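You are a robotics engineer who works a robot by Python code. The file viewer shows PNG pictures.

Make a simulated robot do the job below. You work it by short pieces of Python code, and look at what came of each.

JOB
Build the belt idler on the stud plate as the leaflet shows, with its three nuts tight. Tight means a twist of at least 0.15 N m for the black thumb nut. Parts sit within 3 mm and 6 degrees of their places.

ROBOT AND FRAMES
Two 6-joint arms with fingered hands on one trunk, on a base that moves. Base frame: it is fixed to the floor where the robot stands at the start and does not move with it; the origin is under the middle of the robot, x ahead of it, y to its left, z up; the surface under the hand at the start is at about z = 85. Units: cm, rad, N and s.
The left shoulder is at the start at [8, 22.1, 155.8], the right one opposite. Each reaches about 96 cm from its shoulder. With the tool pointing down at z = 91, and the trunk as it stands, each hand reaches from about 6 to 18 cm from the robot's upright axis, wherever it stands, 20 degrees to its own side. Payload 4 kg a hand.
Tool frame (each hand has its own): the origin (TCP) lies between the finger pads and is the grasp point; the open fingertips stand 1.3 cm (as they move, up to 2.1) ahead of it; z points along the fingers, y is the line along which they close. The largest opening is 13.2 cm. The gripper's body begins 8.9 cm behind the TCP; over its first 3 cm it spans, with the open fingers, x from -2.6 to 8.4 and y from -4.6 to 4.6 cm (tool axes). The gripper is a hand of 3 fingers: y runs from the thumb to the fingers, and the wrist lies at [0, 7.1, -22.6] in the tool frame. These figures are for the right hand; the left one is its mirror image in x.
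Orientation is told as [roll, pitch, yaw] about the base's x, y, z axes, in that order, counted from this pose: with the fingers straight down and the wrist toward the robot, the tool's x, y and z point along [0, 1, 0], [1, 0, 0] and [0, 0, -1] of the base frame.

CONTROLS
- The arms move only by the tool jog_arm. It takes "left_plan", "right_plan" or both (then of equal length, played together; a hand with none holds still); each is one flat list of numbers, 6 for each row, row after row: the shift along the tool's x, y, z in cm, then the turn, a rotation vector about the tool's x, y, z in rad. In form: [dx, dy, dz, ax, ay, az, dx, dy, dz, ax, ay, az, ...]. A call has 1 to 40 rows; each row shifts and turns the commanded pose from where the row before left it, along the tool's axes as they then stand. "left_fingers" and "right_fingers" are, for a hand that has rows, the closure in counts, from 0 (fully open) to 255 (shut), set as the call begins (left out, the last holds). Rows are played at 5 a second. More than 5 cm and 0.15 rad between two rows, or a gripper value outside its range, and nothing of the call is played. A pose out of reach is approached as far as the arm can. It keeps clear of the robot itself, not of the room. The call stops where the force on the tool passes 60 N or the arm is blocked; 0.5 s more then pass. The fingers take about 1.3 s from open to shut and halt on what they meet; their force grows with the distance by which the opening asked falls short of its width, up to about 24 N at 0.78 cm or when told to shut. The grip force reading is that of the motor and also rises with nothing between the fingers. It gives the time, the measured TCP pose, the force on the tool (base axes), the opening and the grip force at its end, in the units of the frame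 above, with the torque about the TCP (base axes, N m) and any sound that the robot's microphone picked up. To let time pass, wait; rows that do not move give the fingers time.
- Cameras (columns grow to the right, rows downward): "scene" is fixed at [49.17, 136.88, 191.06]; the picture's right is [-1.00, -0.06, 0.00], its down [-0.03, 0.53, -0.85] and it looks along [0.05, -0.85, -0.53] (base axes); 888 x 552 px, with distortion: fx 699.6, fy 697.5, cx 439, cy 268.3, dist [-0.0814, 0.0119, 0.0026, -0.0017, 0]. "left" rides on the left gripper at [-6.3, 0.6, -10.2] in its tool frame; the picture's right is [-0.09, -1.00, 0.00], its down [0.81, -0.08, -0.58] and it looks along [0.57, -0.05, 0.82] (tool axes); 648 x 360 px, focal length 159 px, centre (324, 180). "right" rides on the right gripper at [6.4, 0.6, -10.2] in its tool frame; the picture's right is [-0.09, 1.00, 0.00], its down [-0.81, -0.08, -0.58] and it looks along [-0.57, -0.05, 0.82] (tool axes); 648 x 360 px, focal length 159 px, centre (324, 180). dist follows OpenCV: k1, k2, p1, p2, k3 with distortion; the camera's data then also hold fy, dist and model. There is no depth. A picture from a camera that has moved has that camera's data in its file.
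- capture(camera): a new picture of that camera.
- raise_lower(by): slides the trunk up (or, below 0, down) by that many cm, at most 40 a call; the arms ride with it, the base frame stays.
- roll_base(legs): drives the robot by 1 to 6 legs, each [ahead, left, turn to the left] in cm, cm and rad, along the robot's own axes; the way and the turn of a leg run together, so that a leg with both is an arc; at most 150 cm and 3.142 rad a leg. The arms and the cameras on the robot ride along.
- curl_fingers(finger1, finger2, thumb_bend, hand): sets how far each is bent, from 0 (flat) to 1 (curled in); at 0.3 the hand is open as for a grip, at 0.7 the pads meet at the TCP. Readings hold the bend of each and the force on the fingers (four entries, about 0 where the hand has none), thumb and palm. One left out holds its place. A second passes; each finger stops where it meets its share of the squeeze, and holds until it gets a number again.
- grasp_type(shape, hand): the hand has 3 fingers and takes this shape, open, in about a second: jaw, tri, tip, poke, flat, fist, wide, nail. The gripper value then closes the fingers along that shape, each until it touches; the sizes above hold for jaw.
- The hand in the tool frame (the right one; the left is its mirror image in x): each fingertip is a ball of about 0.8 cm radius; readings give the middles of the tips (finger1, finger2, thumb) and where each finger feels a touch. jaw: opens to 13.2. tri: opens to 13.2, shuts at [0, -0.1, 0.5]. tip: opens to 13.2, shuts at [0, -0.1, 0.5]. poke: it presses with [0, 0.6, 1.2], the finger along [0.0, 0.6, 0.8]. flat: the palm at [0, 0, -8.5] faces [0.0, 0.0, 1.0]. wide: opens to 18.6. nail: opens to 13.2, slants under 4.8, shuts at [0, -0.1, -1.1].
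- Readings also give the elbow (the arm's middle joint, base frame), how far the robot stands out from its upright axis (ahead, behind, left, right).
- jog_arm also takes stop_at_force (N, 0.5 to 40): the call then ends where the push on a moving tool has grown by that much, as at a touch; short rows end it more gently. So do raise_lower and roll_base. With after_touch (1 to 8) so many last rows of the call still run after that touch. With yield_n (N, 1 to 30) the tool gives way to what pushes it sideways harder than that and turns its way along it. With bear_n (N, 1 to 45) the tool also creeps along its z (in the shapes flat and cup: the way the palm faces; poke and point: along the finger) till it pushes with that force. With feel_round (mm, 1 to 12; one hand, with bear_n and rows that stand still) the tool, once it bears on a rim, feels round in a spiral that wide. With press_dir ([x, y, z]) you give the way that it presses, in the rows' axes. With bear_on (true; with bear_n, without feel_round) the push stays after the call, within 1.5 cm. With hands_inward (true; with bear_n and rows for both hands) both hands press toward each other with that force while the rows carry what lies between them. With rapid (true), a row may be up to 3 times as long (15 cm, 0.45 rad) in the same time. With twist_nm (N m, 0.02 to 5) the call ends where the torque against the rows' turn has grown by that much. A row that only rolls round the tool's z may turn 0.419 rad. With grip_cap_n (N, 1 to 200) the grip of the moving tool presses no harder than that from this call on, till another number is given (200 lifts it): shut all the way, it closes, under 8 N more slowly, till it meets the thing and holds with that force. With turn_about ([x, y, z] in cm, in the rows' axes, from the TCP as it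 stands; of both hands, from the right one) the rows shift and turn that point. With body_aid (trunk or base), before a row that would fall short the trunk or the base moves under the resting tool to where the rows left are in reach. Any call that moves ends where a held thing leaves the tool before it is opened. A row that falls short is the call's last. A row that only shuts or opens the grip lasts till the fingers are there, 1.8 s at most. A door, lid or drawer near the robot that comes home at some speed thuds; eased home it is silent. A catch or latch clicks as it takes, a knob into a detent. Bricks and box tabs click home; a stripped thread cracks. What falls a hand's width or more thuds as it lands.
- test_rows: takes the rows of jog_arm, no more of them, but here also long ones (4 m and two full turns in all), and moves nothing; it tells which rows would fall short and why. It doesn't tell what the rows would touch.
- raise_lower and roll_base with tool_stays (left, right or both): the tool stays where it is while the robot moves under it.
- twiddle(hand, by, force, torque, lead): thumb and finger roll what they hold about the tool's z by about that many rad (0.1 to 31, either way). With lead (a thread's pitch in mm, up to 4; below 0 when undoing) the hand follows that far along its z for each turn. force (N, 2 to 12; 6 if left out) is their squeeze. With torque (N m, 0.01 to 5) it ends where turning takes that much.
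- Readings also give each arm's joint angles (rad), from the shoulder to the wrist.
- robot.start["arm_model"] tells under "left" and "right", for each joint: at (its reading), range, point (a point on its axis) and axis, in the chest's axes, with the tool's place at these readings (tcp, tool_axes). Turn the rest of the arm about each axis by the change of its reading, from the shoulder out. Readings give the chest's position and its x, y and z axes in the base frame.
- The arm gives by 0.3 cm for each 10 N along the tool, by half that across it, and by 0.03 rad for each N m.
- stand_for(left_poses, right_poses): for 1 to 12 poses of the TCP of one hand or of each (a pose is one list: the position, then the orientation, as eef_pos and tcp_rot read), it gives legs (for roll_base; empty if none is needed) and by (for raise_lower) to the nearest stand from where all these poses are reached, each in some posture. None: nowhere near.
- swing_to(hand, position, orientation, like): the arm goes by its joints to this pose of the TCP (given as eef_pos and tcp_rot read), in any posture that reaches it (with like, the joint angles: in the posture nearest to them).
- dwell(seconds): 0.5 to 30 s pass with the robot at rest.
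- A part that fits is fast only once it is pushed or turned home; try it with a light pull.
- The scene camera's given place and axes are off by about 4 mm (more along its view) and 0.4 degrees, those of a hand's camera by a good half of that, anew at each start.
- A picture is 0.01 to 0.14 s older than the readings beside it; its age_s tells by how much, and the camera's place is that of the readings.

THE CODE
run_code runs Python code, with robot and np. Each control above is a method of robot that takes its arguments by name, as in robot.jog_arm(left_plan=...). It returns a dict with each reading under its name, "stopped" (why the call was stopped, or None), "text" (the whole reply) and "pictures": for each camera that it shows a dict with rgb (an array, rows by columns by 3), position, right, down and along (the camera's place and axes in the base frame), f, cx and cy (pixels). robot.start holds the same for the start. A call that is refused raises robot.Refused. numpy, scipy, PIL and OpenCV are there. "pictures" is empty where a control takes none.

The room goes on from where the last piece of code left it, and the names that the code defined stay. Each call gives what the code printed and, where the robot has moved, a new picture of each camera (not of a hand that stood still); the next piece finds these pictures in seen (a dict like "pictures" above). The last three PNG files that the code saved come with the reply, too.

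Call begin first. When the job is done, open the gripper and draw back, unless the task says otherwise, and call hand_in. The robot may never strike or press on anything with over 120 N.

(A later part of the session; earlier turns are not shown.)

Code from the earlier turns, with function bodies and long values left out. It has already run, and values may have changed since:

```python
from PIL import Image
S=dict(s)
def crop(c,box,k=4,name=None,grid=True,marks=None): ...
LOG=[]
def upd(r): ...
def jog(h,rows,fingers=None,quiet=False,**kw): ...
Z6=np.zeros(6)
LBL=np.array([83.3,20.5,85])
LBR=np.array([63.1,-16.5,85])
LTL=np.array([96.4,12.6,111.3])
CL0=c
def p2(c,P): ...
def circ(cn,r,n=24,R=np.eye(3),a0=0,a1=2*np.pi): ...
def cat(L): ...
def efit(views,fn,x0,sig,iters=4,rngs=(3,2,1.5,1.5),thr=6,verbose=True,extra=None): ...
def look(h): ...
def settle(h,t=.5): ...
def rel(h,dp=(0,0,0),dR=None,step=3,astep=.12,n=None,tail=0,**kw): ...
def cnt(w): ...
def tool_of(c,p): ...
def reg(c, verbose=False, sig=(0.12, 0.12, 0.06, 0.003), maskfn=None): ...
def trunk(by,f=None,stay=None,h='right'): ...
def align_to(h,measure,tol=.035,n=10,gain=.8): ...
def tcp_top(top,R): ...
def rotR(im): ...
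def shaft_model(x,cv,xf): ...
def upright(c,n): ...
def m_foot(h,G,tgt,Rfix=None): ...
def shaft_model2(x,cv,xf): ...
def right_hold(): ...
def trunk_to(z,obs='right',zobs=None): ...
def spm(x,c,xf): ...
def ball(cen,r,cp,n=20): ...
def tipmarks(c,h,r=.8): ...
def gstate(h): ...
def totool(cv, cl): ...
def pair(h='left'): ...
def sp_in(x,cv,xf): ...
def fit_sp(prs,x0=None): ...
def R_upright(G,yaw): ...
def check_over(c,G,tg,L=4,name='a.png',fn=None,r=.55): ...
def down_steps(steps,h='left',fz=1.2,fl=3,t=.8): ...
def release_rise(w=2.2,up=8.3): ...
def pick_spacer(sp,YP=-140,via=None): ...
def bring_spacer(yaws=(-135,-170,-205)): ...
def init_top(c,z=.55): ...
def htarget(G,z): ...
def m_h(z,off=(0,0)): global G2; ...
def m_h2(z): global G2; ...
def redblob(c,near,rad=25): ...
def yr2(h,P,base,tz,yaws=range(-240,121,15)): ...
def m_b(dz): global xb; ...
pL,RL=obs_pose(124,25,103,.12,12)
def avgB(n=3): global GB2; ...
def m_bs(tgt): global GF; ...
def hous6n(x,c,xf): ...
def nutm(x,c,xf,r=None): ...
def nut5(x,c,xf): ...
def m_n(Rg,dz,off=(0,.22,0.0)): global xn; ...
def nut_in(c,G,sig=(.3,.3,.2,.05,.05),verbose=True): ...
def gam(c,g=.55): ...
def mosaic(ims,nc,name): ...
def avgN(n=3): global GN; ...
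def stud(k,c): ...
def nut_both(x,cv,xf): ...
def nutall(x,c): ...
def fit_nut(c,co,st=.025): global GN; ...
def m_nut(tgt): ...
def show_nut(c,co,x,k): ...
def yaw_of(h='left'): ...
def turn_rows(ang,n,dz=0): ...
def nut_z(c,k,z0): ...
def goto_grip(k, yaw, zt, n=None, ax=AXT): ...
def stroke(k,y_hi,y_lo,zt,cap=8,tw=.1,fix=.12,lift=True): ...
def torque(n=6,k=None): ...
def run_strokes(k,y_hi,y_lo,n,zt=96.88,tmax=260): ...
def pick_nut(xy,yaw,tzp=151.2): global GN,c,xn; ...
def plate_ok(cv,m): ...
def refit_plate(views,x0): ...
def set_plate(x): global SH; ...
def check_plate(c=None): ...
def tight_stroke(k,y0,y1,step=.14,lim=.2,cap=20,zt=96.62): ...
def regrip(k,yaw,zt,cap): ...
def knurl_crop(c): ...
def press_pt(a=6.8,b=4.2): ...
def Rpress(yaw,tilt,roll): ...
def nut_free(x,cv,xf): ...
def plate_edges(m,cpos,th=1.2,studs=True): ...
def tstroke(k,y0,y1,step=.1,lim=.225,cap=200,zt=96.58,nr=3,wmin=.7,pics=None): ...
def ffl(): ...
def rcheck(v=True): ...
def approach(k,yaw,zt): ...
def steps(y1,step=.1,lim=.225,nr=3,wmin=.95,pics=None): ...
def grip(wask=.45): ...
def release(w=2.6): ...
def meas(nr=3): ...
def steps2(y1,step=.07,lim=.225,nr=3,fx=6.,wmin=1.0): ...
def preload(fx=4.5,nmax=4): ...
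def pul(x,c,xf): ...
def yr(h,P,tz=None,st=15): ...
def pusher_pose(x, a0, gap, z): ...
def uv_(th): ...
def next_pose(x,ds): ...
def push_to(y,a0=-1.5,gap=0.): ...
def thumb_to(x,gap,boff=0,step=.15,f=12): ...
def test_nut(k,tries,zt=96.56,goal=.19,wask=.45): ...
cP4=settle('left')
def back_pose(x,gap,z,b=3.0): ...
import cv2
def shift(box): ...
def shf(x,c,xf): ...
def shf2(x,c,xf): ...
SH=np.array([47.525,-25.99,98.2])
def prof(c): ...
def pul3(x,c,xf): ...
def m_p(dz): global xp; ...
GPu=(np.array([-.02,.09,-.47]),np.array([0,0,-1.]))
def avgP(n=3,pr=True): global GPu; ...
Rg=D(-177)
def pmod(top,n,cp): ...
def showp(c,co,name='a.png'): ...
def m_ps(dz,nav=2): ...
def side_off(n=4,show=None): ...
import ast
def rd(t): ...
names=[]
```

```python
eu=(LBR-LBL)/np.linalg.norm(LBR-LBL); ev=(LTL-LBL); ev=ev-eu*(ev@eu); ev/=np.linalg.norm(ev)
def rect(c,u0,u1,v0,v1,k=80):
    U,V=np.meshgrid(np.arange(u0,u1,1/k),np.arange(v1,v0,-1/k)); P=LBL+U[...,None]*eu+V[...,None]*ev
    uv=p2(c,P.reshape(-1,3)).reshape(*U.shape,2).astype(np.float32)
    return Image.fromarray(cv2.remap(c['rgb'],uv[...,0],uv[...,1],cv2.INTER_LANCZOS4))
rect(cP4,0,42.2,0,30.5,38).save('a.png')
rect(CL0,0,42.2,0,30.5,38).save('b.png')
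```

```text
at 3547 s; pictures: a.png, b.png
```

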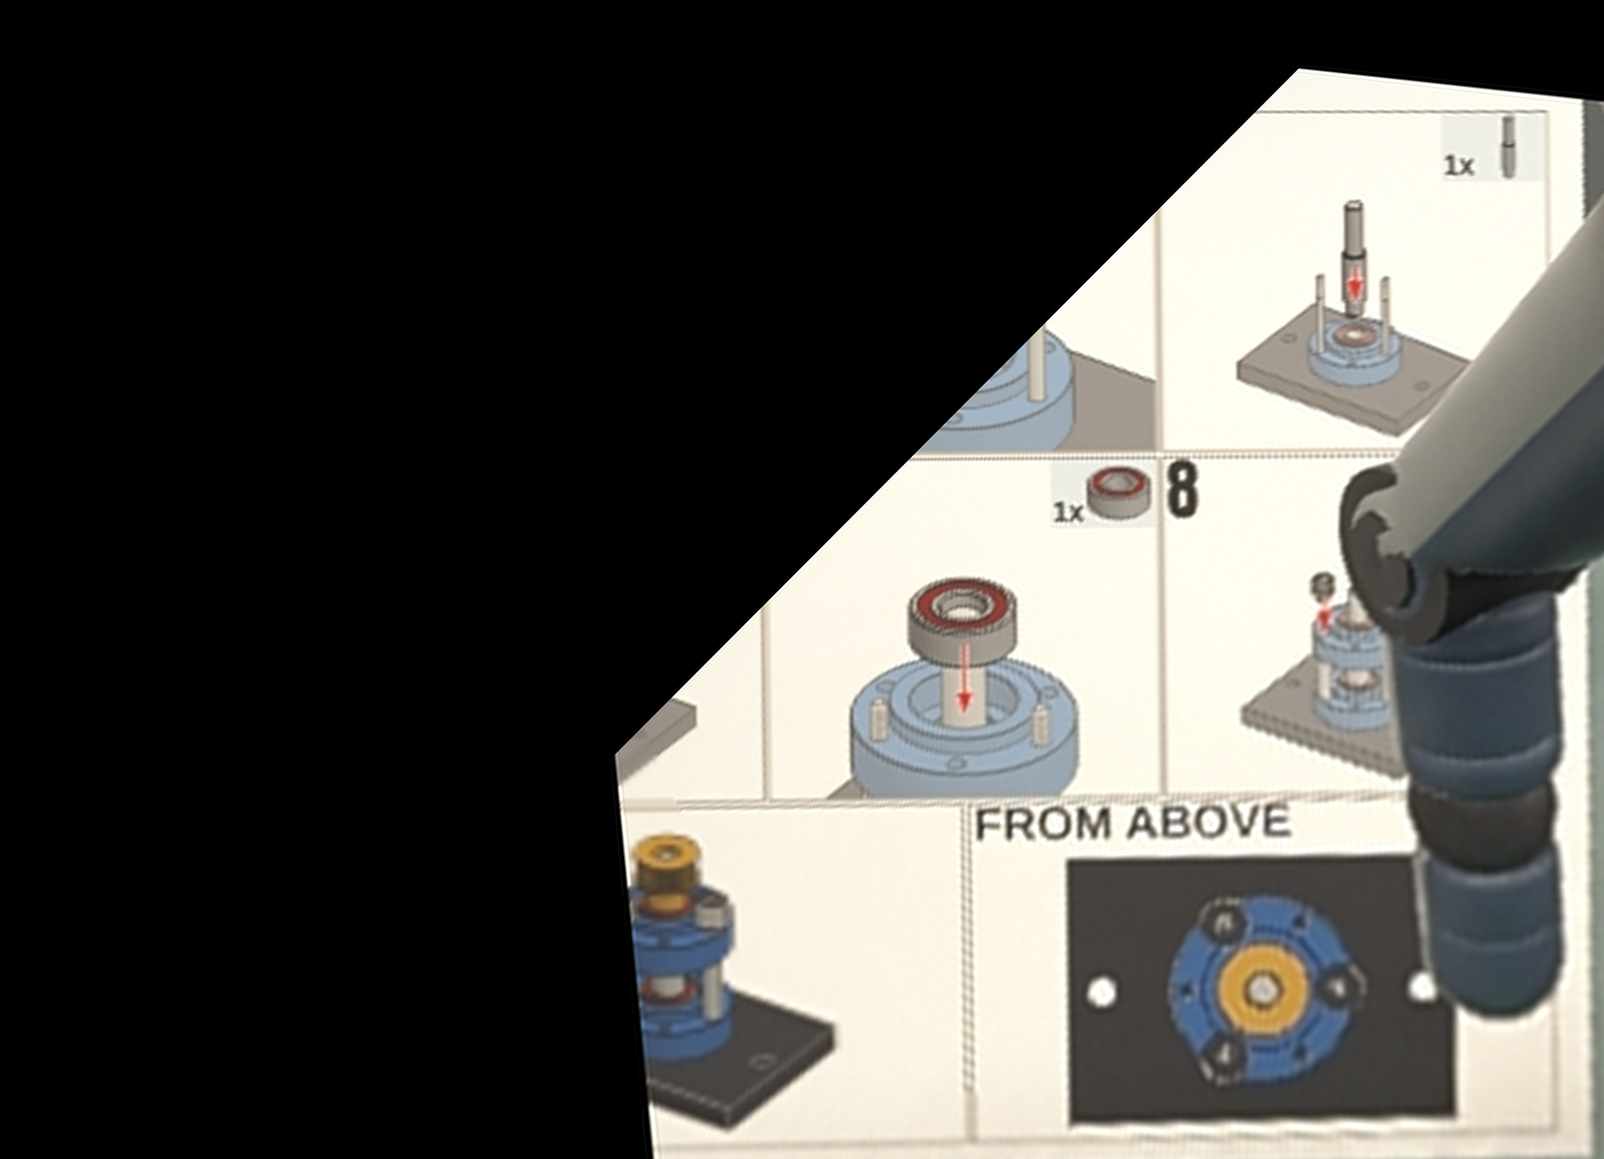

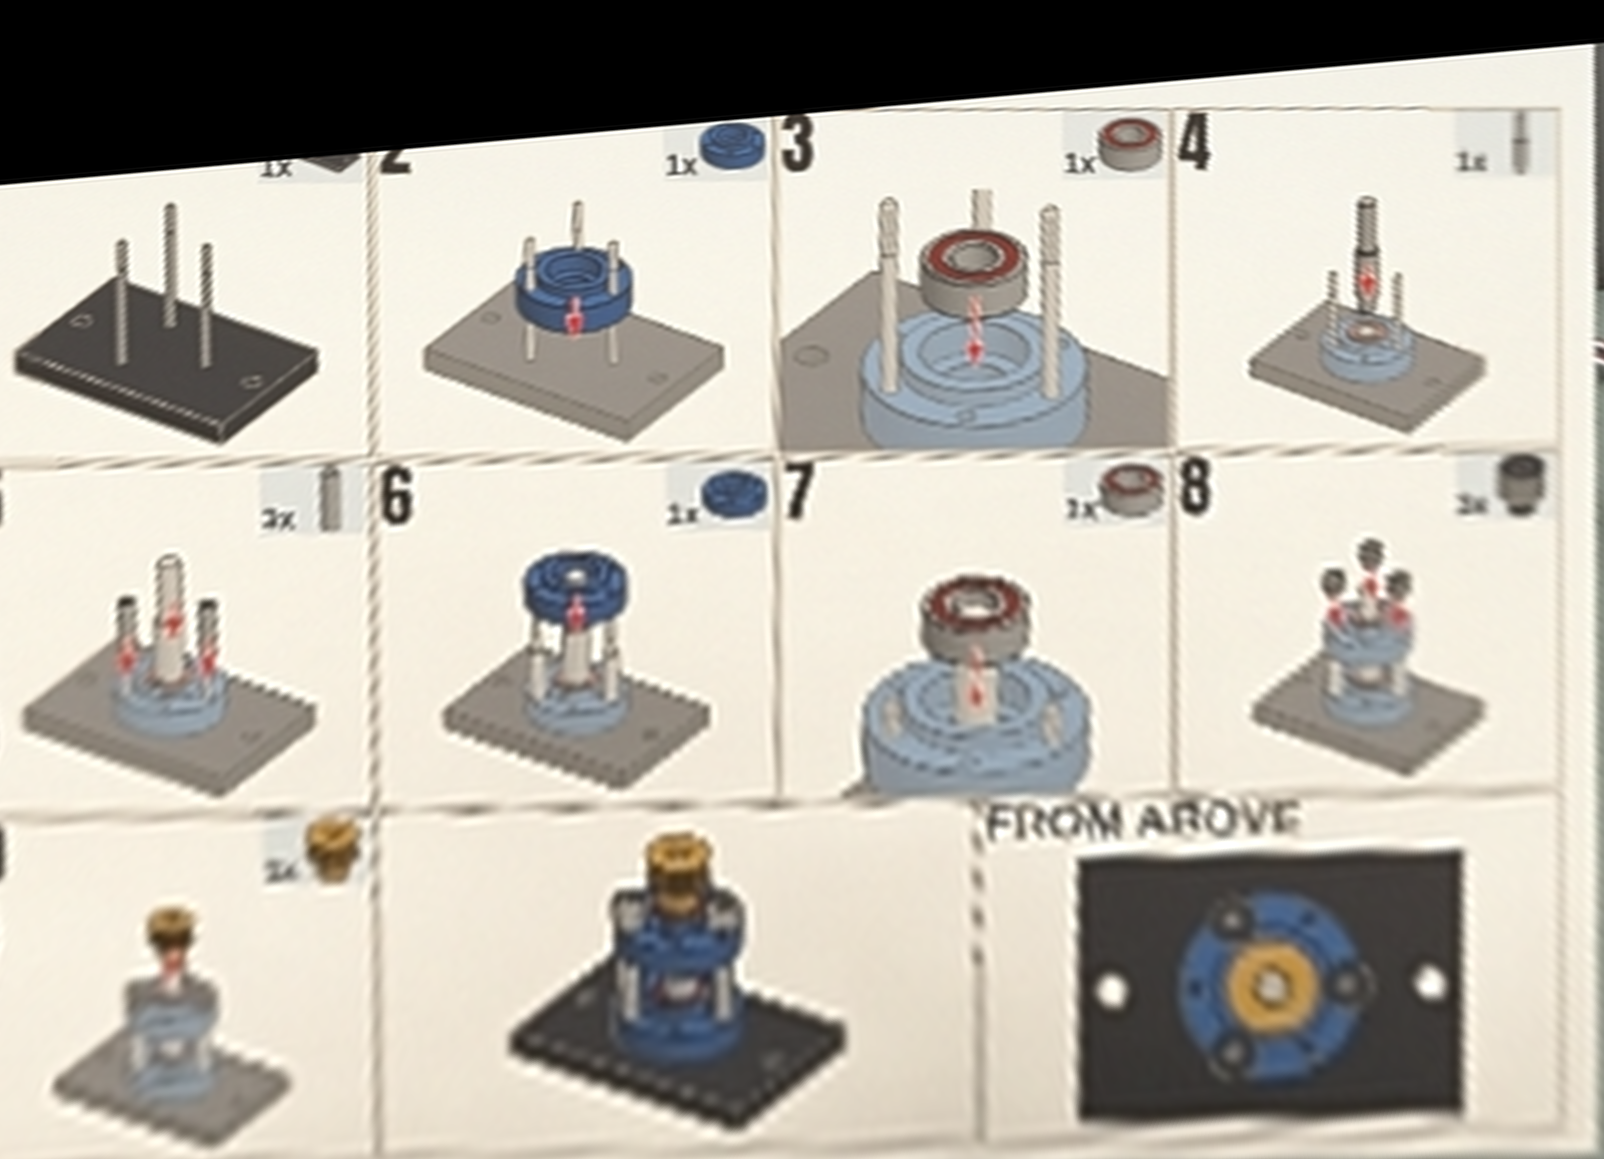

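```python
rect(cP4,22,29,9,16,200).save('a.png')
mosaic([rect(cP4,33.5,38,19.5,24,180),rect(CL0,22.5,29,18.5,25,125)],2,'b.png')
```

```text
at 3547 s; pictures: a.png, b.png
```

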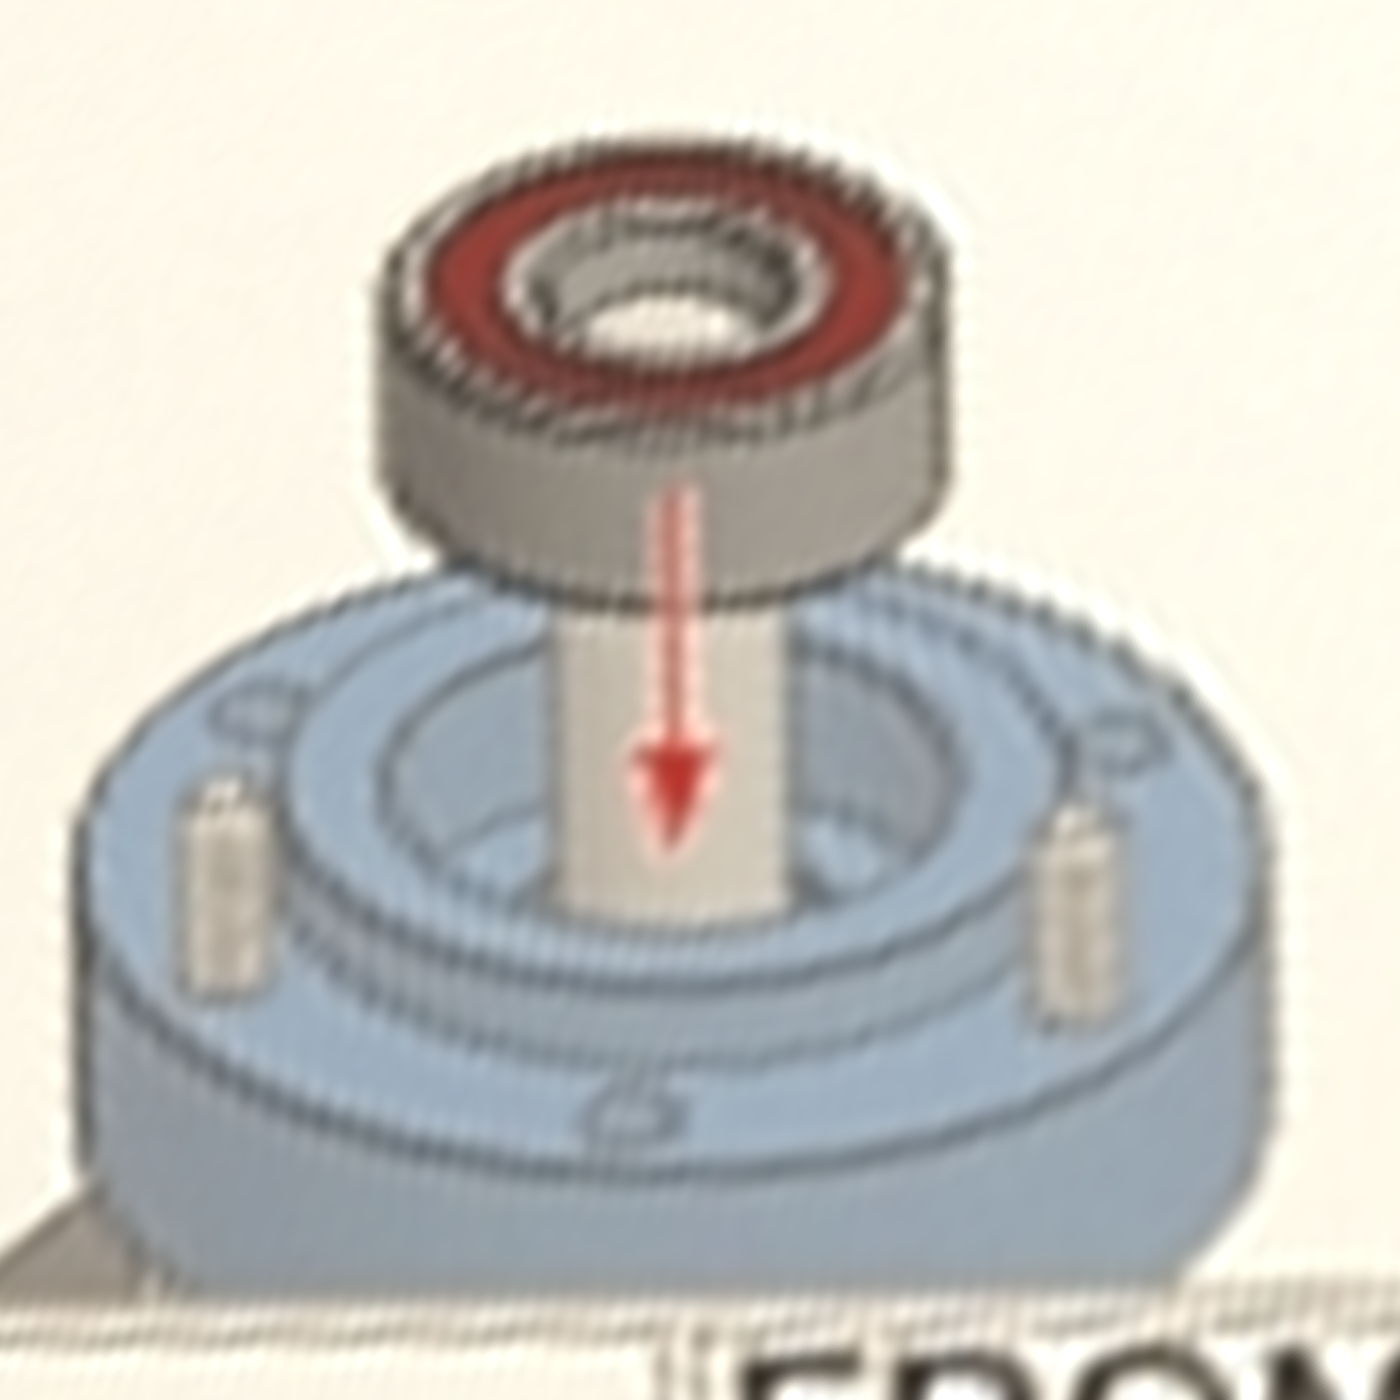

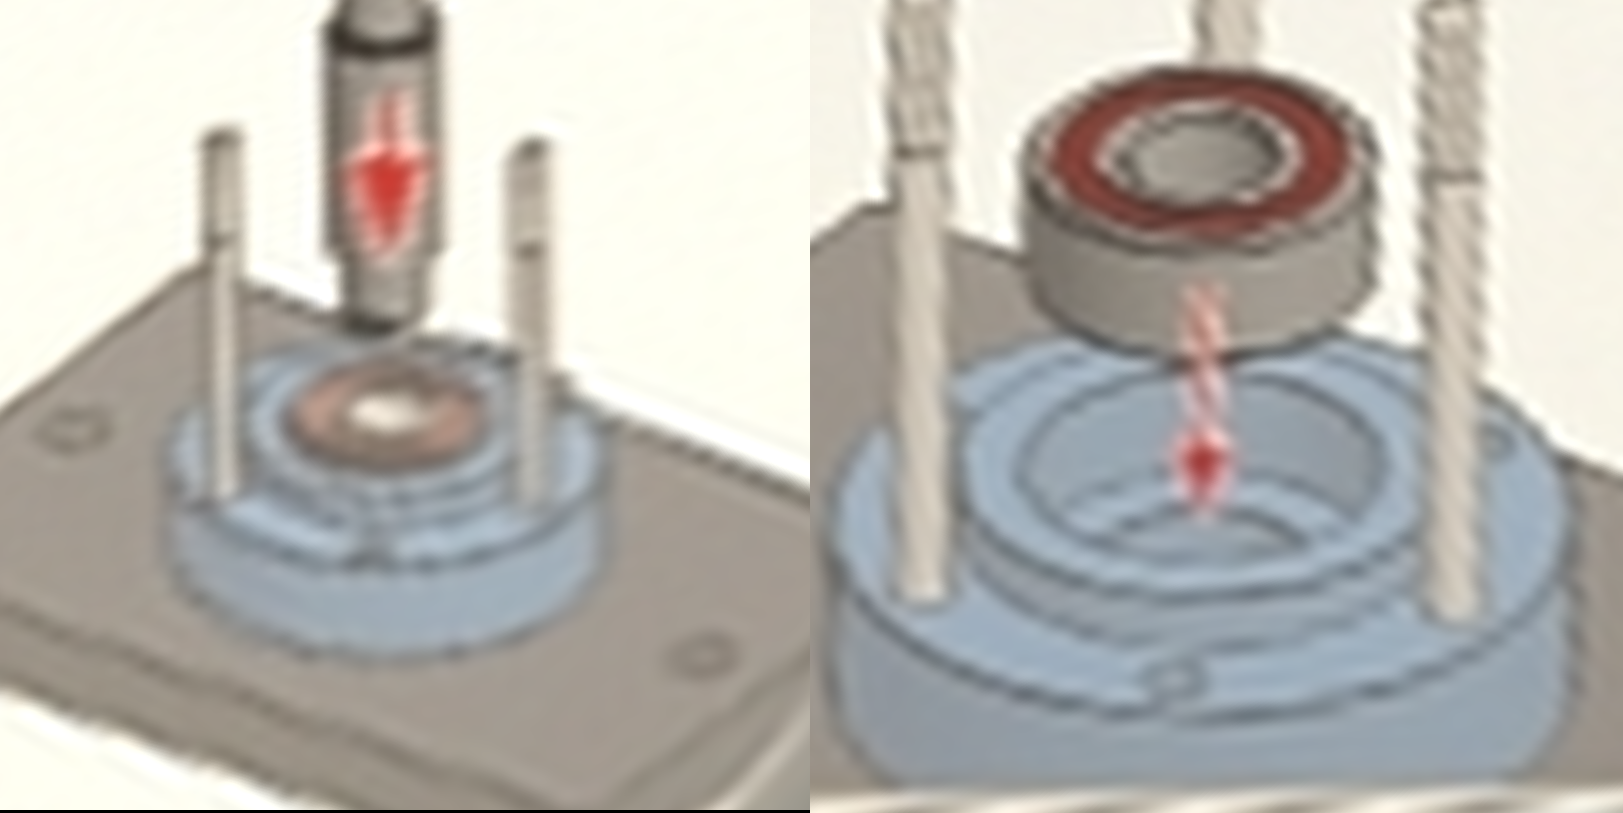

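```python
def m_top():
    c=reg(settle('left')); want=np.r_[SH[:2],98.55]-Rg@np.array([-.02,.04,-.47])
    return want-c['tp'],Rg@c['tR'].T,c
c=reg(look('left')); rel('left',np.r_[SH[:2],99.5]-c['tp'],step=.8,stop_at_force=3,tail=1,quiet=True)
c=align_to('left',m_top,tol=.06,n=6); e=tool_of(c,np.r_[SH[:2],98.55]); print(e,ffl())
assert abs(e[0])<.12 and abs(e[1])<.16 and abs(e[2]+.47)<.16
jog('left',[Z6]*7,fingers=cnt(2.0),grip_cap_n=200); gstate('left')
r=upd(robot.dwell(seconds=1)); print(r['left_mean force']); avgP(1)
assert min(ffl())>4
def ptop():
    c=reg(look('left')); G=avgP(1,False); return (c['tp']+c['tR']@G[0])[2]
print('top z %.2f'%ptop())
for i in range(4):
    r=upd(robot.raise_lower(by=.06,stop_at_force=5)); r2=upd(robot.dwell(seconds=1)); F=np.array(r2['left_mean force'])
    print('up %.2f'%(.06*(i+1)),F,'top z %.2f'%ptop(),ffl(),[l for l in (r['text']+r2['text']).split('\n') if 'heard' in l])
    if F[2]<-3.2: break
```

```text
err [ 0.07  0.12 -1.53] [-0.003, 0.002, 0.004]
  err [ 0.07 -0.07  0.11] [-0.003, 0.002, 0.004]
  err [-0.04 -0.09  0.04] [-0.003, 0.003, 0.005]
  err [0.02 0.01 0.02] [-0.003, 0.001, 0.004]
[-0.03  0.02 -0.49] [0.  0.  0.1]
left t 3555.3 pos [ 47.59 -25.99  97.86] rot [-0.004, 0.002, -3.094] F [0.4, -0.5, 0.4] M [0.02, -0.02, -0.01] w 3.11 gf 17.4 stop None
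   tips [[-1.13, 2.34, 0.49], [1.21, 2.21, 0.52], [-0.03, -2.25, 0.2]] F [7.4, 7.7, 0.1, 0.0, 14.6, 0.0] gf 17.4 w 3.11 touch [[-0.82, 1.88, 0.51], [0.86, 1.79, 0.52], [-0.13, -1.67, 0.34]]
[0.08, 0.04, -0.21]
P in hand [0.021, 0.178, -0.68, 0.009, 0.01, -1.0] [ 7.5  7.7 14.5] 3.11
top z 98.70
up 0.06 [-0.3  -0.09 -0.5 ] top z 98.83 [ 7.4  7.6 14.4] []
up 0.12 [ 0.19  0.06 -0.34] top z 98.79 [ 7.2  7.  13.6] []
up 0.18 [-0.03 -0.03 -0.38] top z 98.86 [ 7.2  7.1 13.6] []
up 0.24 [ 0.    0.16 -0.3 ] top z 98.88 [ 7.4  7.3 14.2] []
at 3563 s; pictures: scene, left
```

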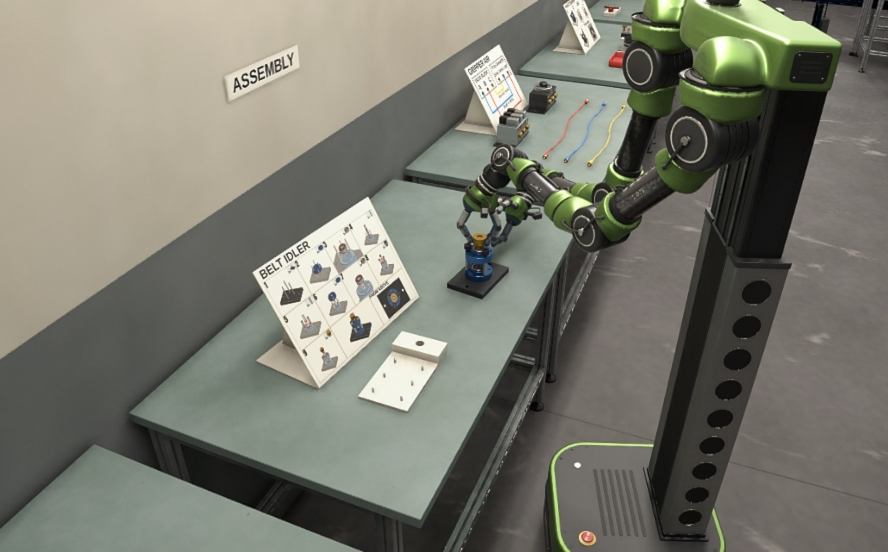

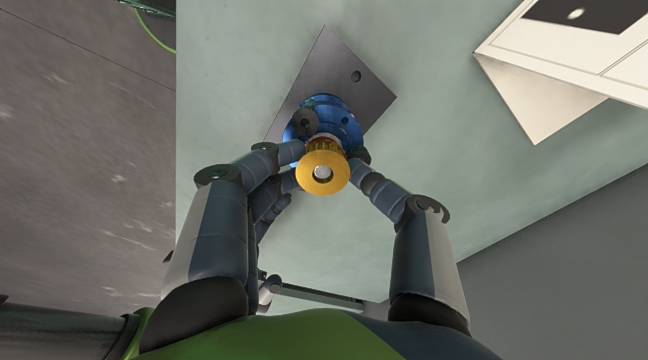

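```python
def heard(*rs): return [l for r in rs for l in r['text'].split('\n') if 'heard' in l]
co=reg(look('right')); uv=p2(co,np.array([np.r_[SH[:2],96.5]]))[0]; imA=crop(co,(uv[0]-30,uv[1]-35,uv[0]+30,uv[1]+35),12,grid=False).rotate(90,expand=True)
cA=look('left')
for i in range(9):
    r=upd(robot.raise_lower(by=-.1,stop_at_force=8)); r2=upd(robot.dwell(seconds=1)); F=np.array(r2['left_mean force']); LOG+= [r['text'],r2['text']]
    print('down %.2f'%(.1*(i+1)),F,'top z %.2f'%ptop(),GPu[0].round(2),ffl(),heard(r,r2))
    if F[2]>6.5: break
co=reg(look('right')); uv=p2(co,np.array([np.r_[SH[:2],96.5]]))[0]; imB=crop(co,(uv[0]-30,uv[1]-35,uv[0]+30,uv[1]+35),12,grid=False).rotate(90,expand=True)
cB=look('left')
mosaic([imA,imB,crop(cA,(288,130,358,200),12),crop(cB,(288,130,358,200),12)],2,'a.png')
```

```text
down 0.10 [ 0.05 -0.2  -0.34] top z 98.88 [-0.02  0.05 -0.66] [ 7.5  7.3 14.4] []
down 0.20 [ 0.11  0.18 -0.41] top z 98.75 [ 0.01  0.08 -0.63] [ 7.6  7.3 14.2] []
down 0.30 [-0.12  0.42 -0.09] top z 98.68 [ 0.    0.07 -0.66] [ 7.7  7.3 14.2] []
down 0.40 [ 0.33 -0.15 -0.19] top z 98.67 [ 0.01  0.06 -0.69] [ 7.7  7.4 14.5] []
down 0.50 [0.23 0.19 1.59] top z 98.66 [ 0.01  0.06 -0.71] [ 8.   7.3 15. ] []
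down 0.60 [0.09 0.4  3.93] top z 98.67 [-0.    0.06 -0.76] [12.3 10.4 22. ] []
down 0.70 [0.28 0.45 4.18] top z 98.68 [-0.    0.06 -0.76] [12.4 10.5 21.9] []
down 0.80 [-0.11 -0.34  5.84] top z 98.68 [ 0.    0.06 -0.77] [12.4 11.  22.5] []
down 0.90 [0.94 0.59 8.43] top z 98.69 [ 0.01  0.06 -0.8 ] [12.9 10.8 23.4] []
at 3577 s; pictures: scene, right, left, a.png
```

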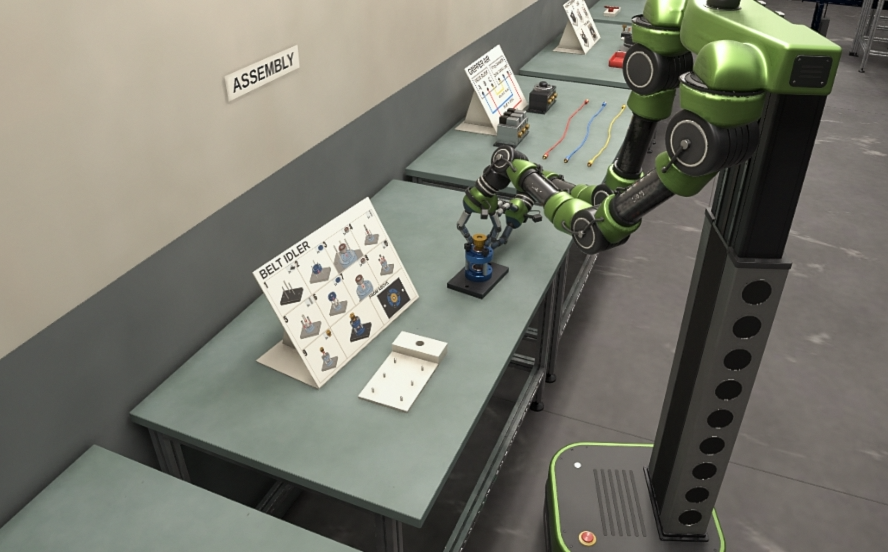

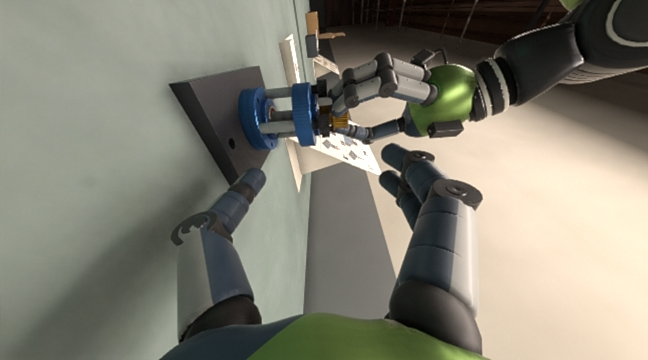

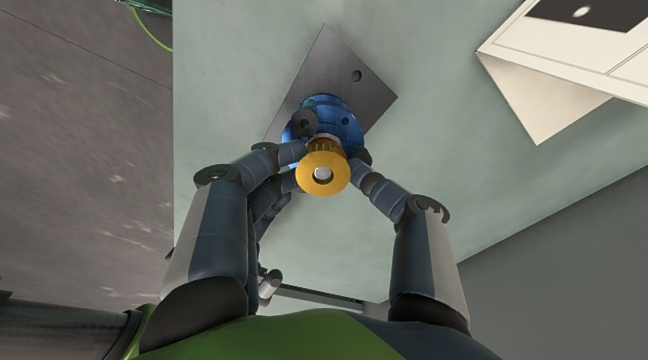

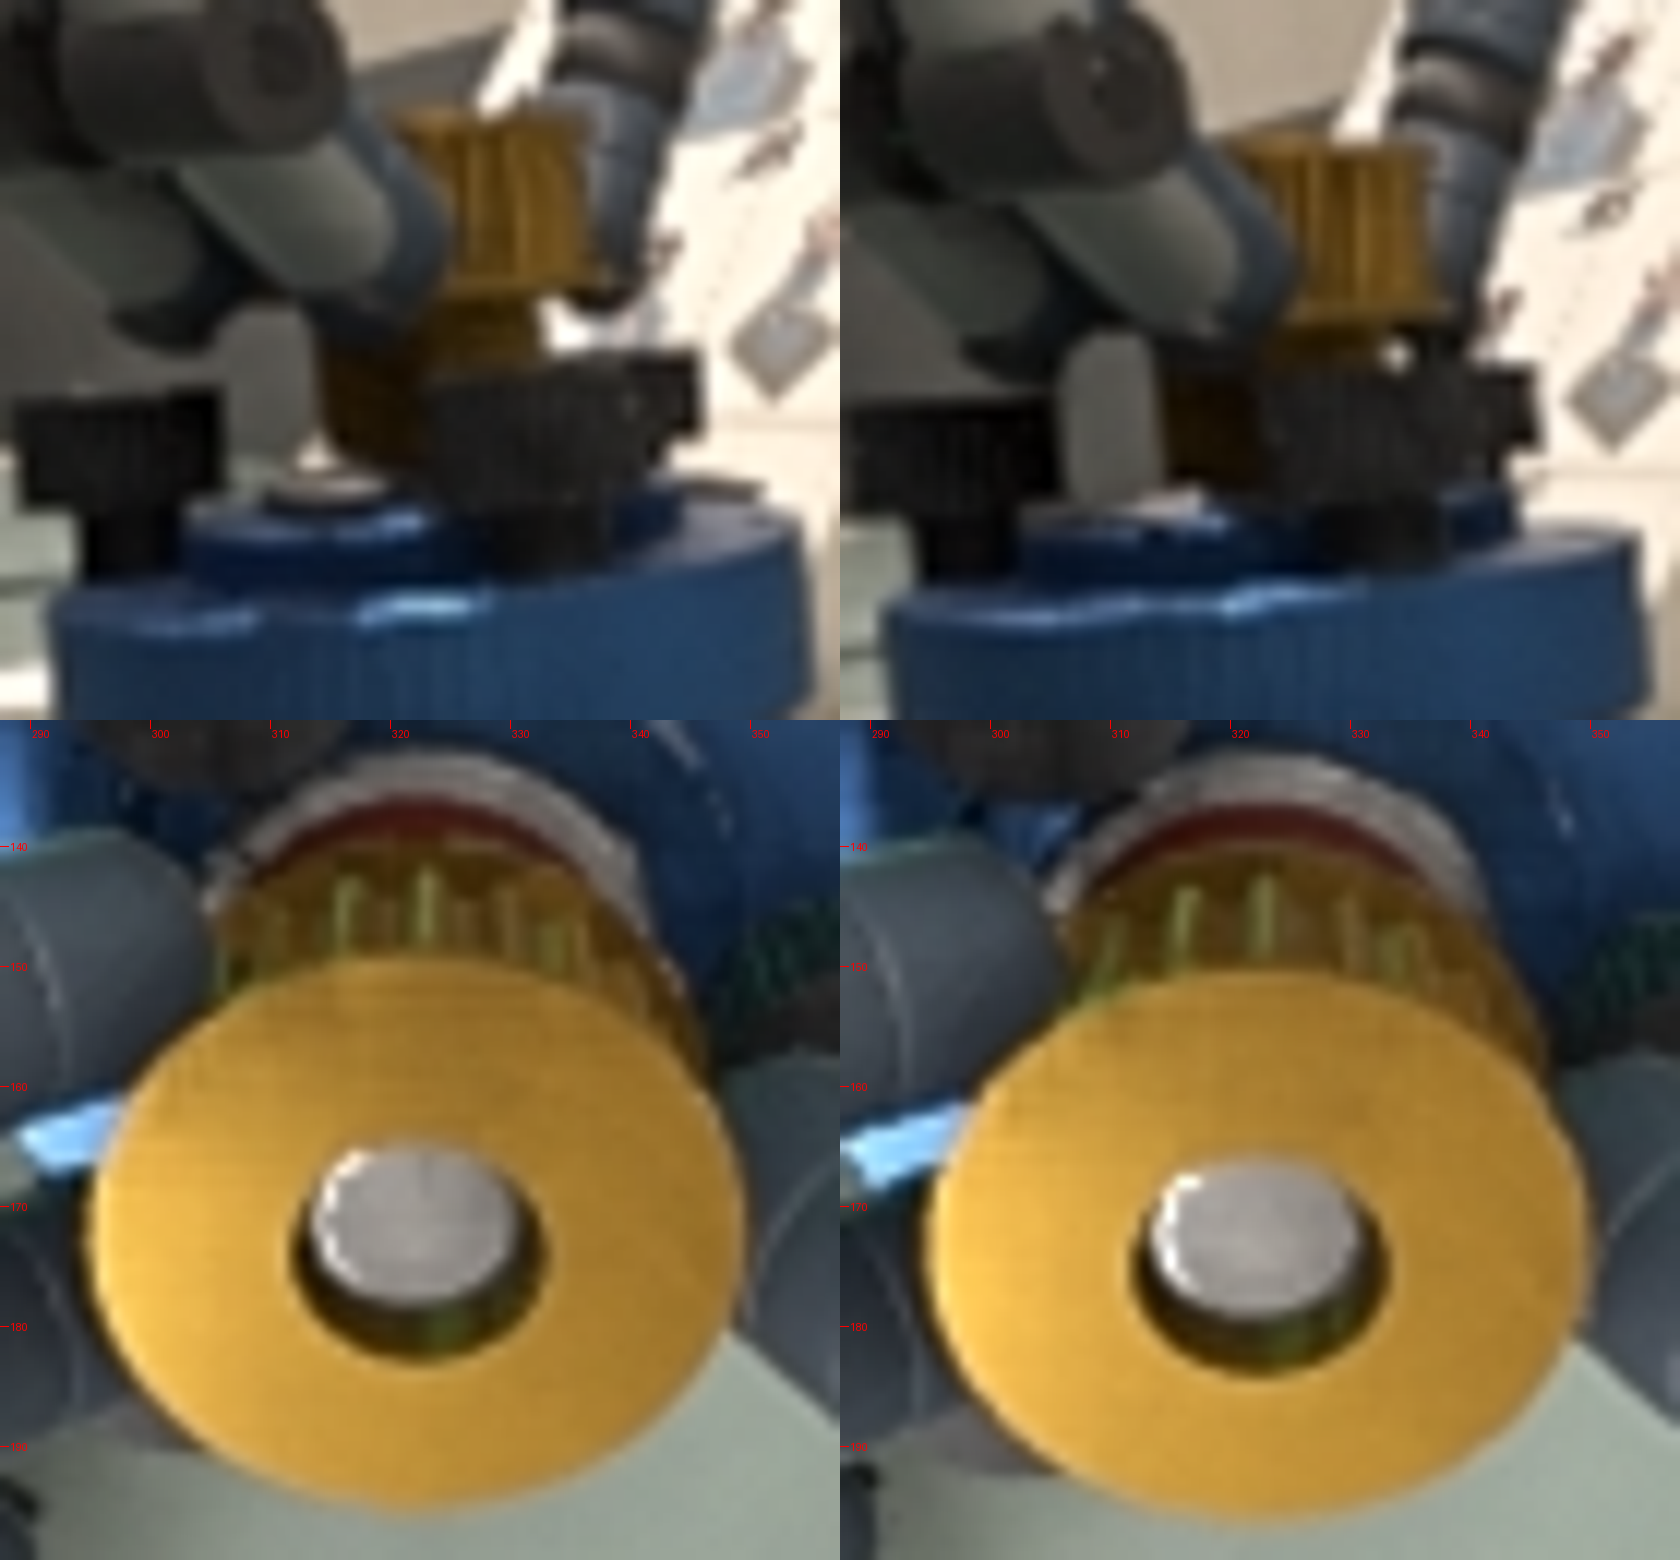

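```python
for i,t in enumerate(LOG):
    d=rd(t)
    if not isinstance(d.get('time'),(int,float)): continue
    if 225<d['time']<315 or 370<d['time']<470 or 985<d['time']<1060:
        h='left' if 370<d['time']<470 else 'right'
        if h+'_eef_pos' in d: print(i,d['time'],h,d[h+'_eef_pos'],d[h+'_wrist_force'],d.get(h+'_mean force'),d[h+'_gripper_width'])
```

```text
106 225.8 right [25.98, -62.77, 92.89] [0.4, -0.6, 0.3] None 5.98
107 227.3 right [21.68, -62.58, 89.61] [-0.3, -0.4, 0.1] None 5.98
108 228.8 right [16.06, -63.19, 87.28] [-0.7, 0.0, -0.1] None 5.98
109 230.6 right [25.62, -63.14, 89.26] [-0.1, -0.3, 0.2] None 5.18
110 232.7 right [25.53, -63.06, 86.69] [-0.1, -0.4, -0.9] None 5.18
111 234.6 right [25.55, -63.06, 86.64] [0.7, 0.6, -0.5] None 5.18
112 236.5 right [25.55, -63.04, 86.47] [-0.4, -0.4, -0.6] None 5.18
113 238.1 right [25.47, -63.0, 86.41] [-0.3, 0.5, 0.7] None 5.2
114 239.9 right [25.55, -63.08, 86.59] [0.9, -0.4, 0.2] None 5.2
115 241.7 right [25.47, -63.11, 86.68] [-0.8, 0.7, 0.1] None 5.2
116 243.1 right [25.52, -63.12, 86.46] [0.7, 0.1, -0.7] None 5.2
117 246.6 right [25.54, -63.11, 86.43] [-0.2, -0.3, -0.2] [0.13, -0.04, 0.16] 2.86
118 248.2 right [25.51, -63.17, 88.01] [-0.2, 0.1, -0.6] None 2.87
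119 254.2 right [46.12, -43.84, 87.98] [-0.1, -1.0, -0.7] None 2.87
120 257.8 right [45.83, -44.11, 98.32] [0.0, 0.0, -1.4] None 2.87
121 262.4 right [47.85, -26.22, 98.43] [0.6, -0.3, -1.0] None 2.89
122 264.5 right [47.84, -26.23, 98.43] [-0.4, 0.4, -0.4] None 2.89
123 265.8 right [47.58, -26.12, 97.66] [0.3, -0.9, -0.2] None 2.89
124 266.7 right [47.68, -26.04, 97.54] [0.6, 0.2, 0.1] None 2.89
125 267.4 right [47.65, -26.06, 97.52] [-0.3, 0.0, -1.2] None 2.89
126 269.3 right [47.54, -26.18, 97.58] [0.5, -0.7, -0.6] None 2.89
127 271.7 right [47.66, -26.07, 95.71] [0.3, 0.4, 0.5] None 2.91
128 273.8 right [47.67, -26.07, 95.68] [1.1, 0.4, -0.5] None 2.9
129 275.9 right [47.57, -26.24, 94.14] [0.2, -0.5, -0.5] None 2.9
130 278.1 right [47.57, -26.24, 94.11] [-1.1, 0.3, -0.9] None 2.9
131 280.4 right [47.61, -26.04, 92.58] [-0.1, -0.6, -0.2] None 2.9
132 282.9 right [47.61, -26.09, 92.61] [1.4, 0.8, -0.8] None 2.87
133 285.2 right [47.55, -26.2, 90.98] [1.0, 0.3, -0.1] None 2.87
134 287.4 right [47.58, -26.24, 90.81] [-0.6, 0.7, -0.5] None 2.87
135 289.1 right [47.65, -26.12, 90.52] [1.0, 0.0, -0.5] None 2.87
136 290.5 right [47.67, -26.15, 90.57] [-0.2, -1.3, -0.3] None 2.87
137 292.1 right [47.62, -26.1, 90.41] [0.7, -0.4, 1.1] None 2.87
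138 293.5 right [47.61, -26.09, 90.39] [-0.5, -1.0, 6.5] None 2.86
139 295.5 right [47.62, -26.1, 90.39] [0.0, 0.0, 4.3] None 2.86
140 298.4 right [47.61, -26.14, 90.43] [1.1, 0.5, 0.1] [0.1, 0.21, -0.15] 4.38
141 300.7 right [47.57, -26.23, 91.25] [-0.2, 0.2, -0.6] None 4.38
142 302.8 right [47.6, -26.21, 91.27] [1.3, 1.1, -0.7] [0.76, 0.28, -0.13] 1.15
143 304.6 right [47.66, -26.26, 90.79] [0.1, -0.4, 0.8] None 1.07
144 306.2 right [47.6, -26.25, 90.71] [-0.4, 0.2, -0.4] None 1.08
145 307.9 right [47.54, -26.15, 90.68] [0.2, 0.9, 2.7] None 1.14
146 309.7 right [47.55, -26.17, 90.69] [-0.4, 0.9, 7.0] None 1.08
147 311.0 right [47.55, -26.16, 90.68] [-0.9, 0.2, 8.2] None 1.28
148 312.6 right [47.54, -26.14, 90.66] [-1.2, 1.6, 13.6] None 1.29
149 314.3 right [47.55, -26.07, 91.12] [0.2, 0.3, 0.5] None 1.28
174 372.5 left [62.01, 22.14, 94.83] [-1.2, 0.1, 0.4] None 13.15
175 374.5 left [62.0, 22.14, 94.83] [0.0, 0.7, 0.0] None 13.15
176 376.0 left [62.03, 19.65, 99.94] [-0.4, -0.1, -0.3] None 13.15
177 378.0 left [61.2, 7.25, 98.96] [-0.6, -0.2, 0.5] None 13.15
178 380.3 left [61.19, 7.22, 98.96] [-0.3, -0.7, 0.4] [0.08, 0.03, 0.09] 3.59
179 381.6 left [61.51, 6.96, 97.0] [0.3, 0.2, 0.4] None 3.66
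180 383.3 left [61.26, 7.07, 97.42] [0.0, 0.2, 1.1] None 3.66
181 385.7 left [61.45, 6.95, 94.74] [0.2, 0.2, -0.5] None 3.66
182 387.0 left [61.5, 7.11, 94.72] [0.4, 0.0, 0.4] None 3.66
183 388.3 left [61.55, 6.93, 94.54] [0.2, 0.2, 0.1] None 3.66
184 389.3 left [61.51, 7.12, 94.57] [-0.3, 0.5, 0.4] None 3.66
185 390.3 left [61.22, 7.15, 94.67] [0.4, -0.2, 0.0] None 3.66
186 393.7 left [61.22, 7.15, 94.65] [-0.4, -0.5, 1.0] [-0.08, 0.14, -0.09] 0.6
187 395.9 left [61.32, 7.02, 95.16] [-0.9, 0.0, -2.3] None 0.56
188 398.3 left [61.28, 7.07, 96.2] [-0.7, -0.2, -1.9] None 0.47
189 401.0 left [61.43, 7.02, 97.64] [0.4, 0.4, -2.0] None 0.46
190 403.7 left [61.39, 7.17, 99.25] [-0.3, 0.0, -2.3] None 0.44
191 406.5 left [61.27, 7.08, 97.73] [0.6, -0.4, -2.8] None 0.37
192 408.8 left [61.4, 7.04, 96.74] [0.1, 0.3, -2.5] None 0.35
193 411.2 left [61.41, 6.99, 96.13] [-0.3, -0.6, 0.6] None 0.47
194 413.4 left [61.68, 7.4, 96.36] [0.0, 0.6, -1.3] None 0.41
195 415.2 left [61.56, 7.4, 96.19] [0.5, -0.4, 0.7] None 0.41
196 418.3 left [61.48, 7.38, 100.29] [0.1, 0.1, -1.2] None 0.41
197 433.3 left [51.5, -19.56, 100.32] [0.2, -0.2, -2.1] None 0.42
198 437.3 left [48.35, -25.7, 100.6] [-0.2, 0.0, -2.1] None 0.42
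199 439.0 left [48.17, -25.97, 99.22] [-0.2, 0.5, -1.3] None 0.42
200 440.4 left [48.2, -25.79, 99.28] [-0.4, 0.9, -1.3] None 0.42
201 441.2 left [48.17, -25.88, 99.38] [0.1, -0.2, -1.1] None 0.42
202 442.6 left [48.24, -25.77, 98.98] [0.8, -0.1, -1.5] None 0.42
203 444.1 left [48.28, -25.77, 98.77] [0.0, 0.4, -1.9] None 0.42
204 445.8 left [48.26, -25.76, 98.53] [0.1, 1.1, -1.7] None 0.42
205 447.6 left [48.19, -25.7, 98.34] [-0.5, -0.1, -1.1] None 0.42
206 449.2 left [48.18, -25.87, 98.03] [0.3, -0.2, -0.7] None 0.42
207 450.8 left [48.29, -25.75, 97.84] [0.0, -0.1, -2.9] None 0.42
208 452.4 left [48.24, -25.81, 97.72] [-0.6, 0.6, -1.4] None 0.42
209 453.8 left [48.29, -25.71, 97.53] [-0.3, 0.6, -0.7] None 0.42
210 455.4 left [48.27, -25.75, 97.5] [-0.8, 0.2, 4.4] None 0.43
211 456.8 left [48.18, -25.79, 97.5] [0.4, 0.2, 2.3] None 0.43
212 459.1 left [48.18, -25.81, 97.5] [0.5, -0.3, -0.2] [-0.01, 0.19, 0.25] 3.79
213 462.6 left [48.35, -25.86, 100.55] [0.2, -0.5, -1.2] None 3.77
214 463.4 left [48.23, -25.75, 102.62] [0.7, -0.5, -0.3] None 3.77
215 465.8 left [49.95, -18.05, 104.94] [0.5, 0.1, 0.2] None 3.77
216 467.3 left [49.94, -18.06, 104.98] [-0.4, 0.3, -0.7] None 3.77
217 468.4 left [49.92, -18.02, 100.77] [0.5, 0.7, 0.5] None 3.77
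391 985.3 right [58.89, -45.92, 94.8] [0.5, 0.6, -0.7] None 5.25
392 986.5 right [59.05, -45.86, 90.83] [-0.6, 0.4, -0.2] None 5.25
393 987.8 right [59.0, -45.85, 89.28] [0.2, 0.6, 0.0] None 5.25
394 989.9 right [59.07, -45.9, 87.0] [0.2, -0.2, -0.8] None 5.25
395 991.0 right [59.19, -45.83, 86.85] [-0.6, 0.3, -0.2] None 5.25
396 991.7 right [59.2, -45.84, 86.85] [-0.5, -0.3, 0.7] None 5.25
397 992.8 right [59.24, -45.93, 86.81] [0.2, 0.1, 0.2] None 5.25
398 993.6 right [59.22, -45.89, 86.79] [-0.5, 0.5, 0.4] None 5.25
399 994.4 right [59.25, -45.83, 86.69] [0.1, -0.5, -0.1] None 5.25
400 998.5 right [59.24, -45.81, 86.65] [0.8, -0.8, 0.6] [0.08, 0.01, -0.16] 2.95
401 1001.6 right [59.08, -45.66, 88.02] [0.5, 0.3, -1.2] None 2.95
402 1008.9 right [53.64, -38.09, 94.9] [-0.5, -1.1, -0.3] None 2.84
403 1010.2 right [53.73, -38.07, 100.75] [0.2, -0.2, -1.5] None 2.84
404 1014.6 right [47.7, -25.91, 101.03] [-0.1, 0.2, -0.5] None 2.8
405 1016.3 right [47.76, -25.85, 100.31] [0.2, -0.6, -1.3] None 2.8
406 1017.4 right [47.64, -25.95, 100.4] [-0.5, -0.2, -0.7] None 2.84
407 1018.5 right [47.63, -25.94, 100.16] [0.0, 0.5, -1.2] None 2.84
408 1019.3 right [47.6, -25.96, 100.19] [-0.5, 0.0, -0.3] None 2.84
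409 1020.4 right [47.69, -26.01, 100.29] [-0.8, -0.4, -0.6] None 2.84
410 1021.4 right [47.78, -25.76, 100.31] [0.3, -0.6, -0.6] None 2.84
411 1022.4 right [47.56, -26.08, 100.39] [-1.0, -0.7, 0.7] None 2.84
412 1023.4 right [47.73, -25.9, 100.15] [0.5, -0.2, 0.8] None 2.85
413 1025.0 right [47.6, -26.05, 100.27] [-0.8, 0.5, -0.2] None 2.86
414 1051.0 right [47.57, -26.1, 96.37] [0.5, 1.0, 2.7] None 2.84
415 1053.0 right [47.56, -26.07, 96.33] [-0.6, 0.1, -0.4] [0.01, -0.1, 0.85] 4.26
416 1055.2 right [47.75, -25.96, 99.97] [-0.9, 0.2, 0.7] None 4.26
417 1056.8 right [47.53, -26.0, 102.58] [0.3, 0.8, -0.3] None 4.26
at 3577 s; pictures: none, as the robot has not moved
```

```python
r=trunk(.25,h='left'); print(heard(r))
r=jog('left',[Z6]*6,fingers=cnt(5.5)); print(heard(r)); gstate('left')
assert ffl().max()<1
rel('left',[0,0,3.5],step=.8,stop_at_force=3,tail=1)
def side_img(k=14):
    co=reg(look('right')); uv=p2(co,np.array([np.r_[SH[:2],96.5]]))[0]
    return co,crop(co,(uv[0]-25,uv[1]-30,uv[0]+25,uv[1]+30),k,grid=False).rotate(90,expand=True)
def top_meas(n=3):
    L=[]
    for i in range(n):
        c=reg(settle('left'))
        def fn(x,cv,xf): return cat([circ(np.r_[SH[:2],x[0]],1.92,36),circ(np.r_[SH[:2],x[0]],.74,24)])
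        L.append(efit([c],fn,[98.65],[.3],verbose=False)[0])
    print('pulley top',np.round(L,2)); return c
c1_=top_meas(); co1,im1=side_img()
jog('left',[Z6]*5,fingers=cnt(.9),quiet=True); print(S['left_fingertips'])
c=reg(settle('left')); rel('left',np.r_[SH[:2],100.6]-c['tp'],step=.5,stop_at_force=3,tail=1)
c=reg(settle('left')); print(tool_of(c,np.r_[SH[:2],98.65]))
mosaic([im1,crop(c1_,(295,120,355,180),12)],2,'a.png')
```

```text
left t 3578.0 pos [ 47.61 -26.    97.86] rot [0.0, 0.005, -3.092] F [0.8, -1.2, 4.7] M [0.02, -0.01, 0.03] w 3.12 gf 24.2 stop None
[]
left t 3580.6 pos [ 47.6  -26.01  97.88] rot [-0.004, 0.002, -3.095] F [0.0, -0.5, -0.2] M [-0.02, 0.01, 0.03] w 5.48 gf 0.1 stop None
[]
   tips [[-1.19, 3.46, 0.65], [1.23, 3.58, 0.49], [0.02, -3.72, 0.37]] F [0.0, 0.0, 0.0, 0.0, 0.1, 0.0] gf 0.1 w 5.48 touch [[-0.94, 1.74, 0.4], [0.98, 1.57, 0.39], [-0.08, -1.69, 0.29]]
left t 3582.5 pos [ 47.52 -26.13 101.26] rot [-0.003, 0.002, -3.095] F [-1.2, -0.2, 0.2] M [0.04, 0.04, -0.02] w 5.48 gf 0.0 stop None
pulley top [98.71 98.73 98.71]
[[-1.21, 1.17, 0.54], [1.25, 1.31, 0.45], [0.05, -1.34, 0.4]]
left t 3587.8 pos [ 47.52 -25.92 100.48] rot [-0.004, 0.002, -3.095] F [-0.1, 0.8, -0.2] M [-0.01, 0.02, -0.02] w 1.11 gf 0.1 stop None
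[ 0.06 -0.05  1.89]
at 3588 s; pictures: scene, left, a.png
```

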